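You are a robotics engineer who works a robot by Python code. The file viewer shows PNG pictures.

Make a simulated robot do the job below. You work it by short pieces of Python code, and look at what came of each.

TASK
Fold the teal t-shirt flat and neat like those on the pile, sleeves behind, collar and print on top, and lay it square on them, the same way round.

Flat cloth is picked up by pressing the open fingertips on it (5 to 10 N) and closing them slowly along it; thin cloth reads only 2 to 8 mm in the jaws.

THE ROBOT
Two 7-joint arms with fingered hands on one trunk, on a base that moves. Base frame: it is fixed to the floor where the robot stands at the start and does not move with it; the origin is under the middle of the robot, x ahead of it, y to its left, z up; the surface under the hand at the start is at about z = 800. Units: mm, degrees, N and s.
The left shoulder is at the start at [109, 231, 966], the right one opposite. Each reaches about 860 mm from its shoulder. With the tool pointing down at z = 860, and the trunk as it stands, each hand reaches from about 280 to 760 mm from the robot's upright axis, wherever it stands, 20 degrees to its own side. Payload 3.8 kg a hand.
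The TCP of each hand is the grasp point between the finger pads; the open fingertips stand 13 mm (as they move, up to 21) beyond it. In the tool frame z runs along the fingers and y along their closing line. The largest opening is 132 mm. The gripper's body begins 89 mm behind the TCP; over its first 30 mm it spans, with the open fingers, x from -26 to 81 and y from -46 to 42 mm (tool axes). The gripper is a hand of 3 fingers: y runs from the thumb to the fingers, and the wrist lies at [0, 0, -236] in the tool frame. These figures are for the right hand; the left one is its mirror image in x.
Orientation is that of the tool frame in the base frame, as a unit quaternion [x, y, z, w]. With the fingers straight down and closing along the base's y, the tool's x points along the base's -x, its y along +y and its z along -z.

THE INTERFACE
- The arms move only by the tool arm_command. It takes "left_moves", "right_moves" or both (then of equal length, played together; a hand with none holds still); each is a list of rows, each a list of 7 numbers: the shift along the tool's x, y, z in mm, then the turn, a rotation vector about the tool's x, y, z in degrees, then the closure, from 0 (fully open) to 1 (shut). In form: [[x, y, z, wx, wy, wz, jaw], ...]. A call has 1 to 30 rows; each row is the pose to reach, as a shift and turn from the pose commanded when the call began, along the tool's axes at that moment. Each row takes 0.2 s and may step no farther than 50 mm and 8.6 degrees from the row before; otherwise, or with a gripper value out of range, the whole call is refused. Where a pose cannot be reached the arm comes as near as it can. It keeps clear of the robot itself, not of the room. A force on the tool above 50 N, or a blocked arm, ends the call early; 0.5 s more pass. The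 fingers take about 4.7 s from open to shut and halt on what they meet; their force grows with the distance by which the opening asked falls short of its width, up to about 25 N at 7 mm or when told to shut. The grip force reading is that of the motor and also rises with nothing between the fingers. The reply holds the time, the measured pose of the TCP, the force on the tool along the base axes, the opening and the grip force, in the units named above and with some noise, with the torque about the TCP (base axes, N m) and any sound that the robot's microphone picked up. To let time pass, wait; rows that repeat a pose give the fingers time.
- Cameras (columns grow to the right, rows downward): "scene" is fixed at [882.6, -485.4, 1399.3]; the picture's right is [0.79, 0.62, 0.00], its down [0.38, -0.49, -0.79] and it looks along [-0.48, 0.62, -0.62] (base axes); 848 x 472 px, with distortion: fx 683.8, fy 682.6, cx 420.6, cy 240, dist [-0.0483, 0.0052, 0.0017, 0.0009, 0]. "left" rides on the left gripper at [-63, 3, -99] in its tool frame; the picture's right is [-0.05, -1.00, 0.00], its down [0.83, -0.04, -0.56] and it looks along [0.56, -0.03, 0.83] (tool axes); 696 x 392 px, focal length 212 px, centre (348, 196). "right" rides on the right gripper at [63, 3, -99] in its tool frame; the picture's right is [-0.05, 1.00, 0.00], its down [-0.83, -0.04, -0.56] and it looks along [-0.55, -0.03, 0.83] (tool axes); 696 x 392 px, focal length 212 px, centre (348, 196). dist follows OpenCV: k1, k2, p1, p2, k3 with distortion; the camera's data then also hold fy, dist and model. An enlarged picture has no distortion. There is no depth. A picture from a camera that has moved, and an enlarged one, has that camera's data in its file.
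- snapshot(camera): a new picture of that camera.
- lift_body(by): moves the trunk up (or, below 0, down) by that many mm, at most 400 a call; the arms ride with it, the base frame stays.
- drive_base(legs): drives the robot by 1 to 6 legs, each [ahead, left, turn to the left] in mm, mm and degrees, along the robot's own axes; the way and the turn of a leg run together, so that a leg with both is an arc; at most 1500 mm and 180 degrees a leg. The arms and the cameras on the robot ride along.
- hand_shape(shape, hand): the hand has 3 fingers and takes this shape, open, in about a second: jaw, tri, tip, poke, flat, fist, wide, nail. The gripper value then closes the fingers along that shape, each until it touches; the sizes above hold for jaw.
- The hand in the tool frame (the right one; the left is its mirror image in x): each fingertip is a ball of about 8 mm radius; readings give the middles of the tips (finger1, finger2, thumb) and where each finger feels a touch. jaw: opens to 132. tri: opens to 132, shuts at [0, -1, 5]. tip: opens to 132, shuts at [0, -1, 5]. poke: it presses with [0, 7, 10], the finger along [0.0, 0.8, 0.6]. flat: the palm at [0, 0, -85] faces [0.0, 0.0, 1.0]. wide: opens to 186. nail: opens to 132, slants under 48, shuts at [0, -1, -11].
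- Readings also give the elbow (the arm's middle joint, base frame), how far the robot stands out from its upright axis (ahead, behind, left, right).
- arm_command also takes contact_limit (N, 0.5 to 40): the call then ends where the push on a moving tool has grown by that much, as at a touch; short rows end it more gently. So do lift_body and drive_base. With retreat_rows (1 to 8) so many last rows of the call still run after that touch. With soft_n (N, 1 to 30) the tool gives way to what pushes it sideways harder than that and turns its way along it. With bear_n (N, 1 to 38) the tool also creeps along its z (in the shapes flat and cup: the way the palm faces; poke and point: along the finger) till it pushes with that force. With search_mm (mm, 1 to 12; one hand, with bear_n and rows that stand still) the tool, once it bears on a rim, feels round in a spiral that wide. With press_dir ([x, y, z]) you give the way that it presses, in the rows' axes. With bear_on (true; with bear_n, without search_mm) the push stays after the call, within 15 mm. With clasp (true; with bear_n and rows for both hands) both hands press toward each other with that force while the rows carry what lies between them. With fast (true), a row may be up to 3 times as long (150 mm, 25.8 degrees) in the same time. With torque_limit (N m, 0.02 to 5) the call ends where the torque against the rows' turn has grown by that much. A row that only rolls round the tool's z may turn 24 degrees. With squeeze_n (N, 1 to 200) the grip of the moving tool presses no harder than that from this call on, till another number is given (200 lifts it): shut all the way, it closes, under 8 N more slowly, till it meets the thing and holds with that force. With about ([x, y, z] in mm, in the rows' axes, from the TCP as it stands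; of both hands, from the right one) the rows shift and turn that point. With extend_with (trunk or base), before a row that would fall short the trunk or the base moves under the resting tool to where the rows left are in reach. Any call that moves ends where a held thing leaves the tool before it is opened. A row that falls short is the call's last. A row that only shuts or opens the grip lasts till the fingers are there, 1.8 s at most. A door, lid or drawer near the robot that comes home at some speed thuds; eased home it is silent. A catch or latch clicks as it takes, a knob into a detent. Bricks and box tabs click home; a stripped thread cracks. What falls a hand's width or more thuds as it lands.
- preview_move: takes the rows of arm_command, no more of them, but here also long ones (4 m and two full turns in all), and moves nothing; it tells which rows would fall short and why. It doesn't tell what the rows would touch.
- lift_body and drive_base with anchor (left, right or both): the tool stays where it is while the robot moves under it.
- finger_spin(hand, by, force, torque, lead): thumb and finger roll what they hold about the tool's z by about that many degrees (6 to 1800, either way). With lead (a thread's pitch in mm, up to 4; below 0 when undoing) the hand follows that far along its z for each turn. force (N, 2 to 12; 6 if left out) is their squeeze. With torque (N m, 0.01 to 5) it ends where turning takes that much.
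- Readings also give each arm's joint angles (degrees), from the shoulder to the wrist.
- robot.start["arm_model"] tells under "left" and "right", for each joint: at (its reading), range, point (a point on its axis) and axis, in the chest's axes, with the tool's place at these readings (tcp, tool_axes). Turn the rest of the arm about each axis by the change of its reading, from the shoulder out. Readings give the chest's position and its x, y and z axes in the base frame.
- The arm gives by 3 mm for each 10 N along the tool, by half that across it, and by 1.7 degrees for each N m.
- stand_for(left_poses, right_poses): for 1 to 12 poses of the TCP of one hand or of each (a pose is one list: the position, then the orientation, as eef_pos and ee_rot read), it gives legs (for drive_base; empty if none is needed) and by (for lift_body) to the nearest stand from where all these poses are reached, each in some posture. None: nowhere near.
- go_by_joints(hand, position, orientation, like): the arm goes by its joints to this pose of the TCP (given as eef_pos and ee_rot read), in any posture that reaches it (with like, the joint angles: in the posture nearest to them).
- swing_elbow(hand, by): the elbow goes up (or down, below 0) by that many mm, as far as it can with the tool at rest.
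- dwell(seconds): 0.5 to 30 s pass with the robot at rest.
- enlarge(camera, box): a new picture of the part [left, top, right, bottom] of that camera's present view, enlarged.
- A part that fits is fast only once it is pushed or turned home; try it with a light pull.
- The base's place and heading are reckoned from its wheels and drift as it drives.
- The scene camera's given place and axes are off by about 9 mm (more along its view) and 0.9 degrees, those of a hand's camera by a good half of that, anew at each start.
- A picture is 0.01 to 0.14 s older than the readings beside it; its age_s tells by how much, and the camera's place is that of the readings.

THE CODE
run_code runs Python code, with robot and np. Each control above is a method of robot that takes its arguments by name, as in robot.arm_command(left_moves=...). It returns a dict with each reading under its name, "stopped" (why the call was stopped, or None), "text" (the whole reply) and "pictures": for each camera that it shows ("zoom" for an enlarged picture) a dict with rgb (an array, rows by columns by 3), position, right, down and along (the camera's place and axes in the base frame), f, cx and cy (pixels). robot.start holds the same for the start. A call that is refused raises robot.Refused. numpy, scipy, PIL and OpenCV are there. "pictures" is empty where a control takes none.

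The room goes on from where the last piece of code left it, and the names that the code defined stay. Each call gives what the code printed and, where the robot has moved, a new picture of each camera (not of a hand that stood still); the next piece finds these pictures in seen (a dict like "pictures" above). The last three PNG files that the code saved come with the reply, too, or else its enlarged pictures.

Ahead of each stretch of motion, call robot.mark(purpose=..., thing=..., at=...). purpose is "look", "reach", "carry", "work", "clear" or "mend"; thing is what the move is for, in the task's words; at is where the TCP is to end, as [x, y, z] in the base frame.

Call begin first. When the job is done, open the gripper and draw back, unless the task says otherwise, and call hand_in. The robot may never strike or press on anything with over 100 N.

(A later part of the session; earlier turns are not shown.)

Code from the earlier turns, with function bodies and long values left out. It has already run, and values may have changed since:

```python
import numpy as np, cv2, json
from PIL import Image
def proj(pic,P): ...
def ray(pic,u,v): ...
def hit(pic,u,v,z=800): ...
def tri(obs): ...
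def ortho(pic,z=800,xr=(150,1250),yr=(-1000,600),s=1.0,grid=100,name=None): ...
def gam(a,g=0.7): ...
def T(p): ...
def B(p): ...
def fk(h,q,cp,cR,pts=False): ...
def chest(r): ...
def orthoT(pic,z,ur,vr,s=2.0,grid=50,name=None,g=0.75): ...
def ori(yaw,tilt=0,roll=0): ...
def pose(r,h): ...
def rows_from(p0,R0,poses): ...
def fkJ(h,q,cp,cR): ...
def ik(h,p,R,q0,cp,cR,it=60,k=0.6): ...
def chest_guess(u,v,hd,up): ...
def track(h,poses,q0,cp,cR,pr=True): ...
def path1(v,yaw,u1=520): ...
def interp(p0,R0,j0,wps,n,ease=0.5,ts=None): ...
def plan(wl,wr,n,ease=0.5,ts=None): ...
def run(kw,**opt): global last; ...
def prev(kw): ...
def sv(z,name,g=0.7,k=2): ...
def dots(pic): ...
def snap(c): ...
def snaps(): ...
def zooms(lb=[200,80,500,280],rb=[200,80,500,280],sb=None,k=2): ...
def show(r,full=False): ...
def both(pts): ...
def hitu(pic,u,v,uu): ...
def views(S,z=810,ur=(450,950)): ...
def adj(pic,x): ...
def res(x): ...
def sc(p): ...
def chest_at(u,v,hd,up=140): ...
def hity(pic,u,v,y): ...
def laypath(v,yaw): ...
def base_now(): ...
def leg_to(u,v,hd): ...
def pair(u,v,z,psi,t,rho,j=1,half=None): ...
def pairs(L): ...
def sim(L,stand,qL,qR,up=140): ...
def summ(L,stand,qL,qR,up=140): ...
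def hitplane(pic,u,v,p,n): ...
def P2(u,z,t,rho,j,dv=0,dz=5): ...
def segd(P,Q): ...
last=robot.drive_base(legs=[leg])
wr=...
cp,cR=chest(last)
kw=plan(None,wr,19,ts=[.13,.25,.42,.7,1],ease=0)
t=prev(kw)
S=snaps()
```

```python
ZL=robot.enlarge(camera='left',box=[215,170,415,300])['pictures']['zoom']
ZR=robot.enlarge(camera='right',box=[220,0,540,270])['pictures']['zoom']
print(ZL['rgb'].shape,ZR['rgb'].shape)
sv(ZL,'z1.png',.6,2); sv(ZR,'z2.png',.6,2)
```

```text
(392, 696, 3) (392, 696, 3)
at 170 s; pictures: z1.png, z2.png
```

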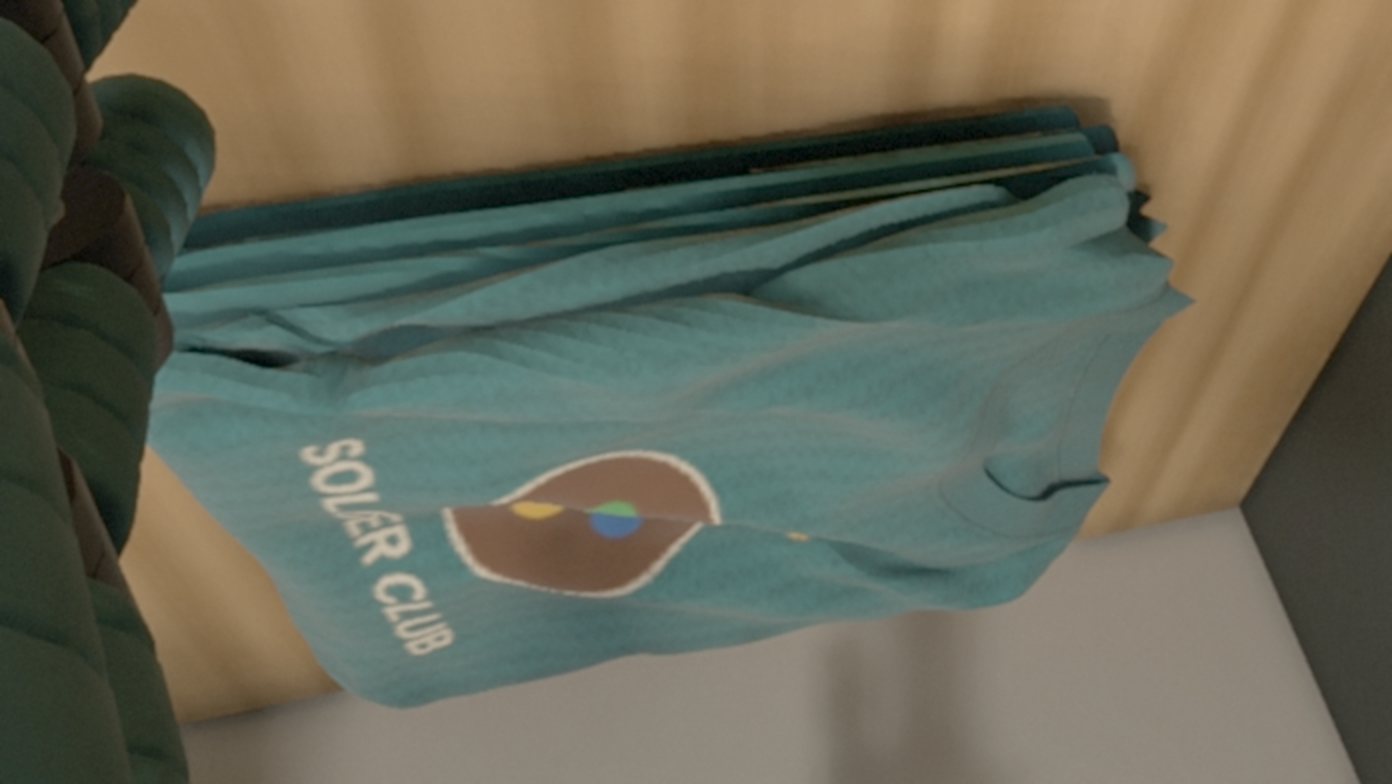

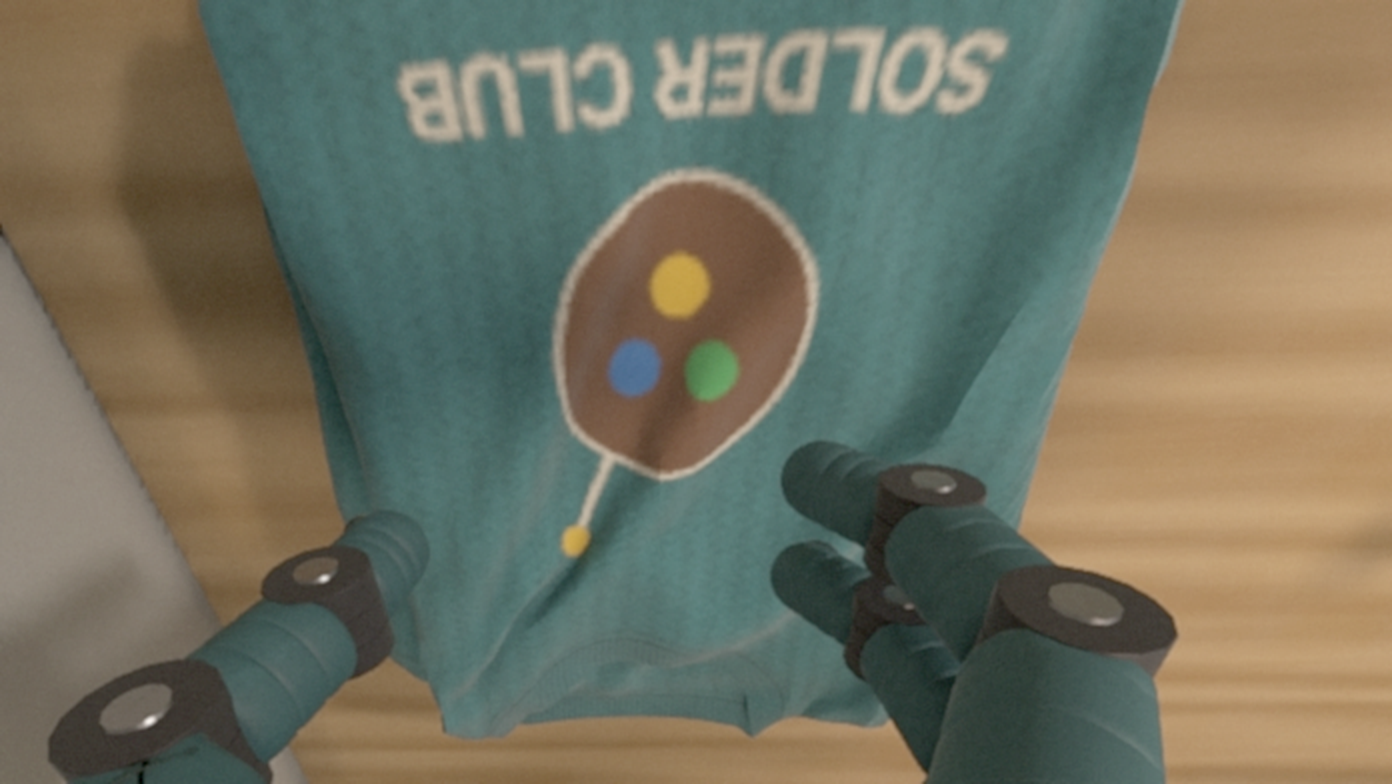

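```python
F={'blue':((615,521),(635,367)),'green':((615,512),(712,370)),'yellow':((537,508),(680,285)),'small':((797,536),(575,540)),'S':((318,452),(970,72)),'B':((432,641),(428,100)),'leftedge':((600,455),(817,290)),'rightedge':((600,597),(556,340)),'C':((397,585),(603,85)),'R':((385,545),(682,78)),'L':((352,492),(850,70)),'collartipL':((1193,302),(752,737)),'shoulderL':((1125,190),(880,725)),'collartipR':((1108,480),(505,733)),'shoulderR':((1025,597),(445,735))}
for k,(a,b) in F.items():
    X,e=tri([(ZL,a[0]/2,a[1]/2),(ZR,b[0]/2,b[1]/2)])
    print(k,np.round(T(X)),e)
```

```text
blue [ 741. -479.  853.] [array([5.8, 1.2]), array([ 1.1, -6.4])]
green [ 741. -452.  862.] [array([4.2, 0.8]), array([ 1. , -4.6])]
yellow [ 714. -462.  849.] [array([6.4, 0.6]), array([ 1.5, -7.4])]
small [ 810. -506.  862.] [array([4.7, 2.3]), array([ 0.8, -5. ])]
S [ 659. -382.  857.] [array([10.2, -1.6]), array([  6.2, -13.5])]
B [ 660. -537.  860.] [array([ 5.4, -0.5]), array([ 0.1, -9. ])]
leftedge [ 730. -418.  853.] [array([-11.4,  -0.7]), array([-3.1, 12.3])]
rightedge [ 728. -506.  869.] [array([2.2, 0.4]), array([ 0.3, -2.8])]
C [ 658. -486.  857.] [array([ 6.7, -0.8]), array([  1.4, -10.5])]
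R [ 658. -464.  851.] [array([ 5.8, -0.7]), array([ 1.7, -8.7])]
L [ 659. -416.  854.] [array([ 6.4, -1. ]), array([ 3.1, -9. ])]
collartipL [ 972. -412.  841.] [array([4.9, 3.6]), array([ 0.3, -3.9])]
shoulderL [ 939. -343.  845.] [array([20.8, 14.6]), array([  1.8, -15.5])]
collartipR [ 964. -561.  840.] [array([3.3, 2.7]), array([ 0.5, -3.3])]
shoulderR [ 913. -578.  881.] [array([3.6, 3.2]), array([ 0.8, -4.3])]
at 170 s; pictures: none, as the robot has not moved
```

```python
def hitv(pic,a,b,v):
    p=T(pic['position']); d=T(pic['position']+ray(pic,a,b)*1000)-p
    return p+d*(v-p[1])/d[1]
print(T(ZL['position']))
for a,b in [(345,690),(400,708),(500,690),(640,657),(700,650),(800,630),(900,612),(960,609),(1000,605),(1025,597),(1060,560),(1085,525),(1108,480)]:
    print((a,b),[np.round(hitv(ZL,a/2,b/2,v))[[0,2]].tolist() for v in (-550,-570,-590)])
print('left side layers')
for a,b in [(700,158),(700,195),(700,225),(700,240),(700,280),(700,300),(1000,110),(1000,140),(1000,165),(1000,185),(1090,175),(1120,215)]:
    print((a,b),[np.round(hitv(ZL,a/2,b/2,v))[[0,2]].tolist() for v in (-320,-335,-350)])
Z3=robot.enlarge(camera='left',box=[320,215,410,285])['pictures']['zoom']
im=Image.fromarray(gam(Z3['rgb'],.55)).rotate(180).resize((1392,784),Image.LANCZOS); im.save('z1.png')
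Z4=robot.enlarge(camera='right',box=[250,170,380,265])['pictures']['zoom']
im=Image.fromarray(gam(Z4['rgb'],.55)).rotate(180).resize((1392,784),Image.LANCZOS); im.save('z2.png')
```

```text
[ 768.4   -3.  1086.6]
(345, 690) [[619.0, 867.0], [613.0, 859.0], [608.0, 851.0]]
(400, 708) [[640.0, 879.0], [636.0, 872.0], [631.0, 864.0]]
(500, 690) [[680.0, 880.0], [676.0, 873.0], [673.0, 865.0]]
(640, 657) [[737.0, 879.0], [735.0, 871.0], [734.0, 864.0]]
(700, 650) [[761.0, 881.0], [761.0, 874.0], [761.0, 866.0]]
(800, 630) [[804.0, 881.0], [805.0, 874.0], [807.0, 866.0]]
(900, 612) [[848.0, 883.0], [851.0, 875.0], [854.0, 868.0]]
(960, 609) [[874.0, 887.0], [878.0, 879.0], [881.0, 872.0]]
(1000, 605) [[891.0, 889.0], [896.0, 881.0], [900.0, 874.0]]
(1025, 597) [[903.0, 887.0], [908.0, 880.0], [913.0, 873.0]]
(1060, 560) [[924.0, 874.0], [929.0, 867.0], [935.0, 859.0]]
(1085, 525) [[940.0, 861.0], [946.0, 852.0], [953.0, 844.0]]
(1108, 480) [[958.0, 841.0], [965.0, 832.0], [972.0, 824.0]]
left side layers
(700, 158) [[785.0, 809.0], [786.0, 796.0], [786.0, 783.0]]
(700, 195) [[783.0, 825.0], [783.0, 812.0], [784.0, 800.0]]
(700, 225) [[781.0, 837.0], [782.0, 825.0], [782.0, 813.0]]
(700, 240) [[780.0, 842.0], [781.0, 831.0], [782.0, 819.0]]
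(700, 280) [[779.0, 857.0], [779.0, 847.0], [779.0, 836.0]]
(700, 300) [[778.0, 865.0], [778.0, 854.0], [778.0, 844.0]]
(1000, 110) [[888.0, 806.0], [893.0, 793.0], [899.0, 779.0]]
(1000, 140) [[884.0, 819.0], [889.0, 806.0], [895.0, 794.0]]
(1000, 165) [[881.0, 830.0], [886.0, 818.0], [891.0, 805.0]]
(1000, 185) [[878.0, 838.0], [884.0, 826.0], [889.0, 815.0]]
(1090, 175) [[909.0, 839.0], [916.0, 828.0], [922.0, 816.0]]
(1120, 215) [[913.0, 857.0], [920.0, 846.0], [927.0, 836.0]]
at 170 s; pictures: z1.png, z2.png
```

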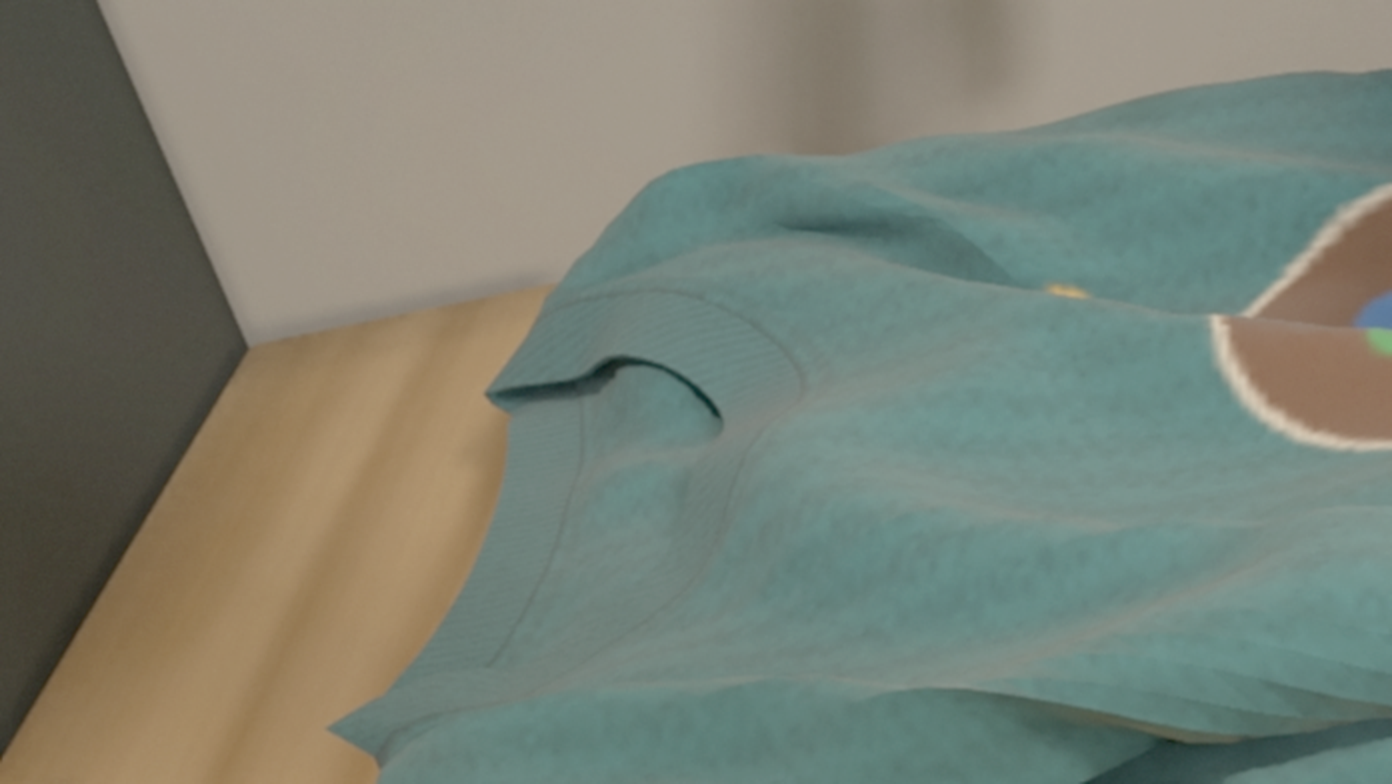

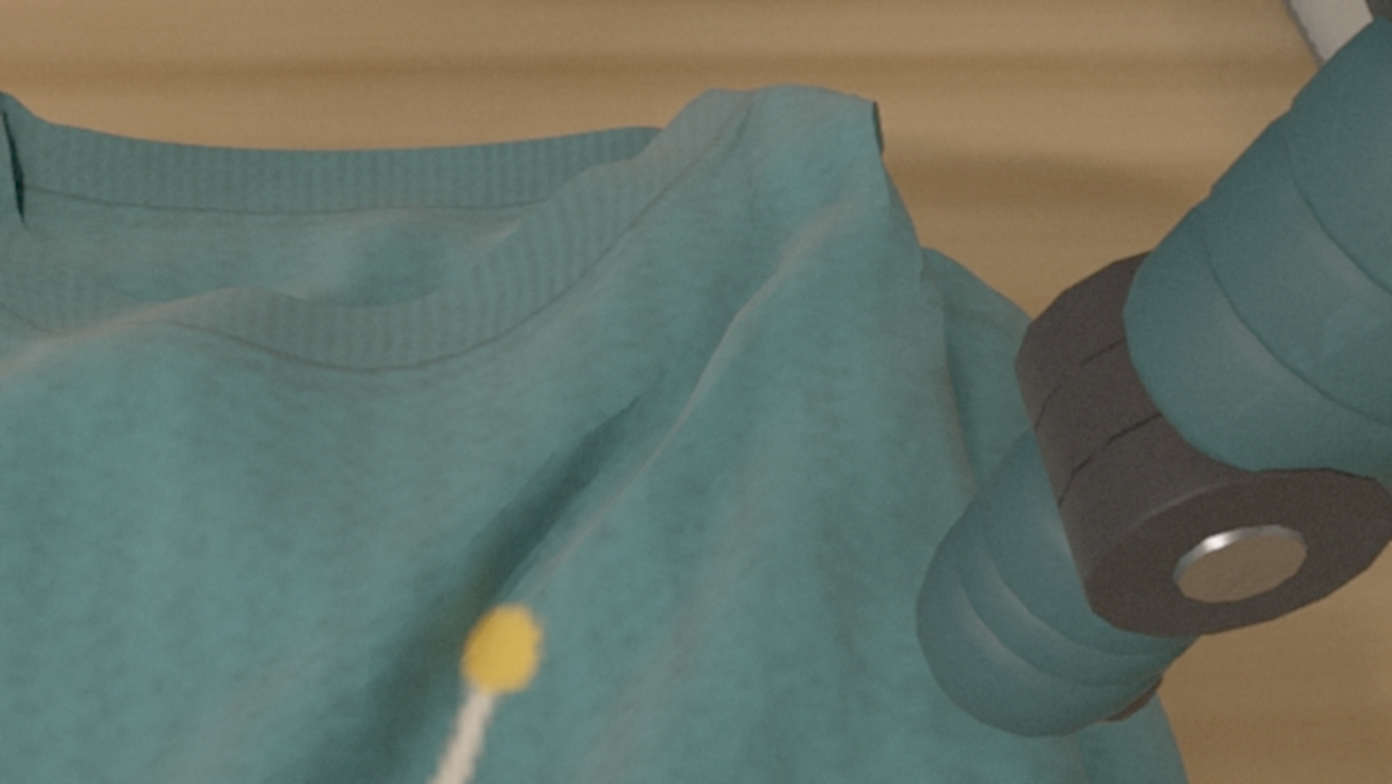

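```python
wr=[(B([685,-440,1070]),ori(90,0,-3),0.0)]
kw=plan(None,wr,10)
t=prev(kw)
q0=np.array(last['right']['joints']) if 'right' in last and isinstance(last['right'],dict) and 'joints' in last['right'] else None
if 'would fall short' not in t:
    robot.mark(purpose='clear',thing='teal t-shirt',at=[float(x) for x in B([685,-440,1070])])
    run(kw)
    S=snaps()
    orthoT(S['right'],860,(540,1020),(-700,-220),s=2.0,name='c.png')
```

```text
every row is in reach
right fingertips at the last pose, as now bent (base frame): [[590.0, -512.0, 1063.0], [613.0, -517.0, 1063.0], [585.0, -602.0, 1069.0]]
t 172.4 stopped None
left T [ 790.1  -89.9 1009.5] z [0.23, -0.26, -0.94] y [-0.97, -0.0, -0.24] F [-0.2 -0.4 -0.3] gap 131.4 grip 0.1
    q [131.5, 10.3, -69.9, 38.9, -80.1, 81.1, 35.4] elbow [ 484.5  123.4 1170.1] 
right T [ 685.1 -439.5 1070.3] z [-0.0, -0.06, -1.0] y [0.01, 1.0, -0.06] F [ 0.   0.  -0.3] gap 132.0 grip 0.1
    q [134.4, 117.4, -82.4, 105.1, 107.8, -114.9, -49.6] elbow [ 464.1 -583.2 1181.9]
at 172 s; pictures: scene, right, c.png
```

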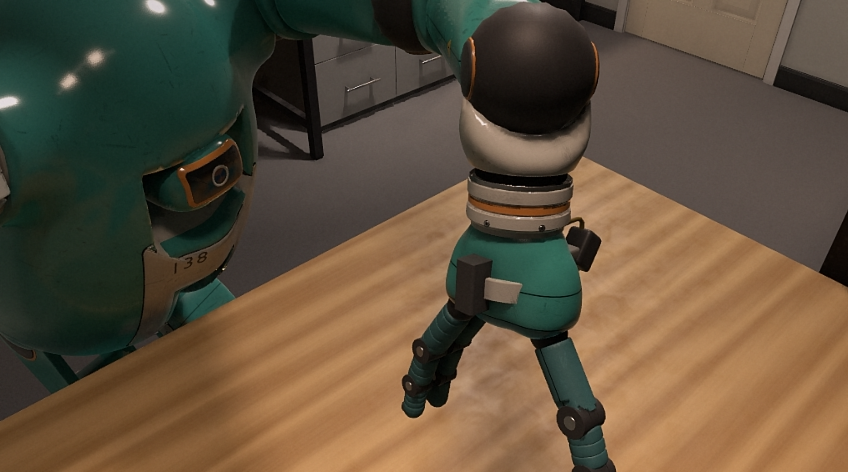

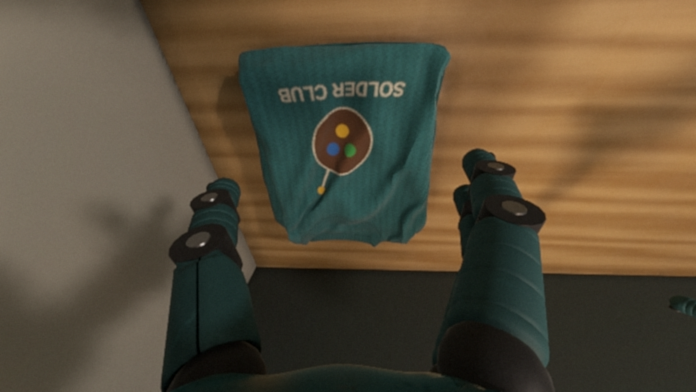

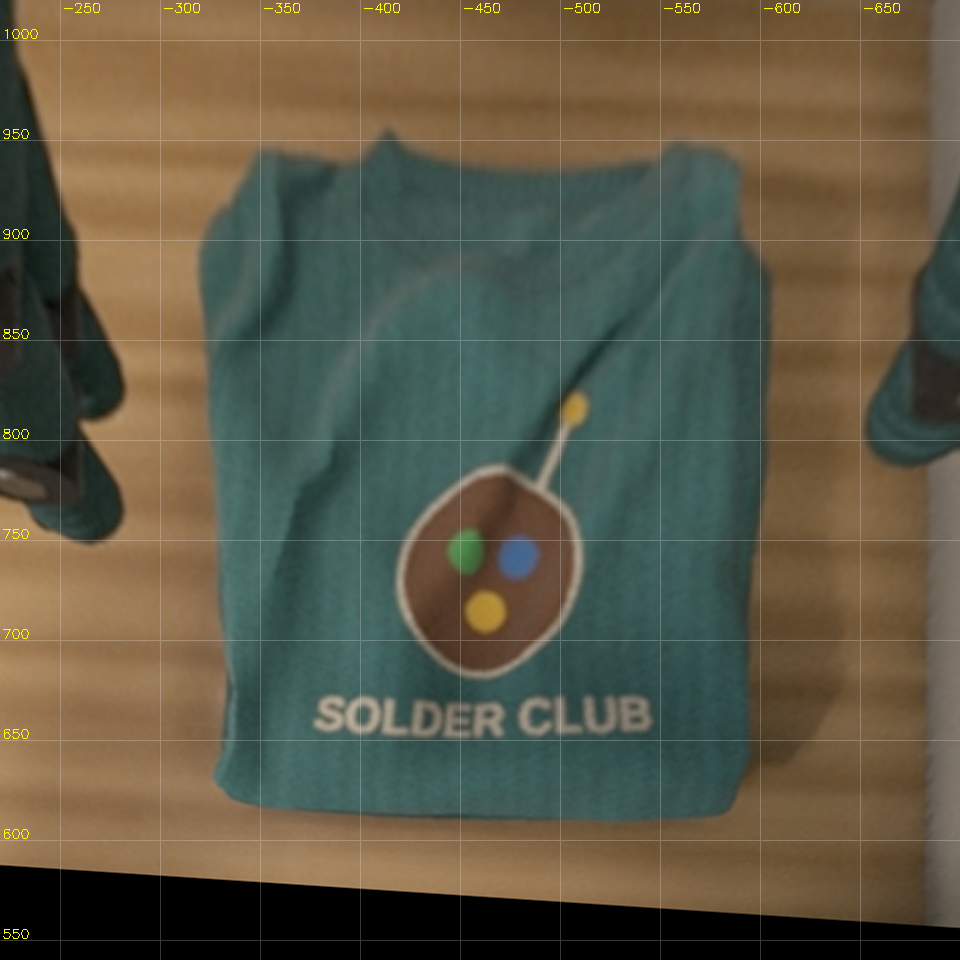

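Request:
hand_in()

```text
Handed in.
```

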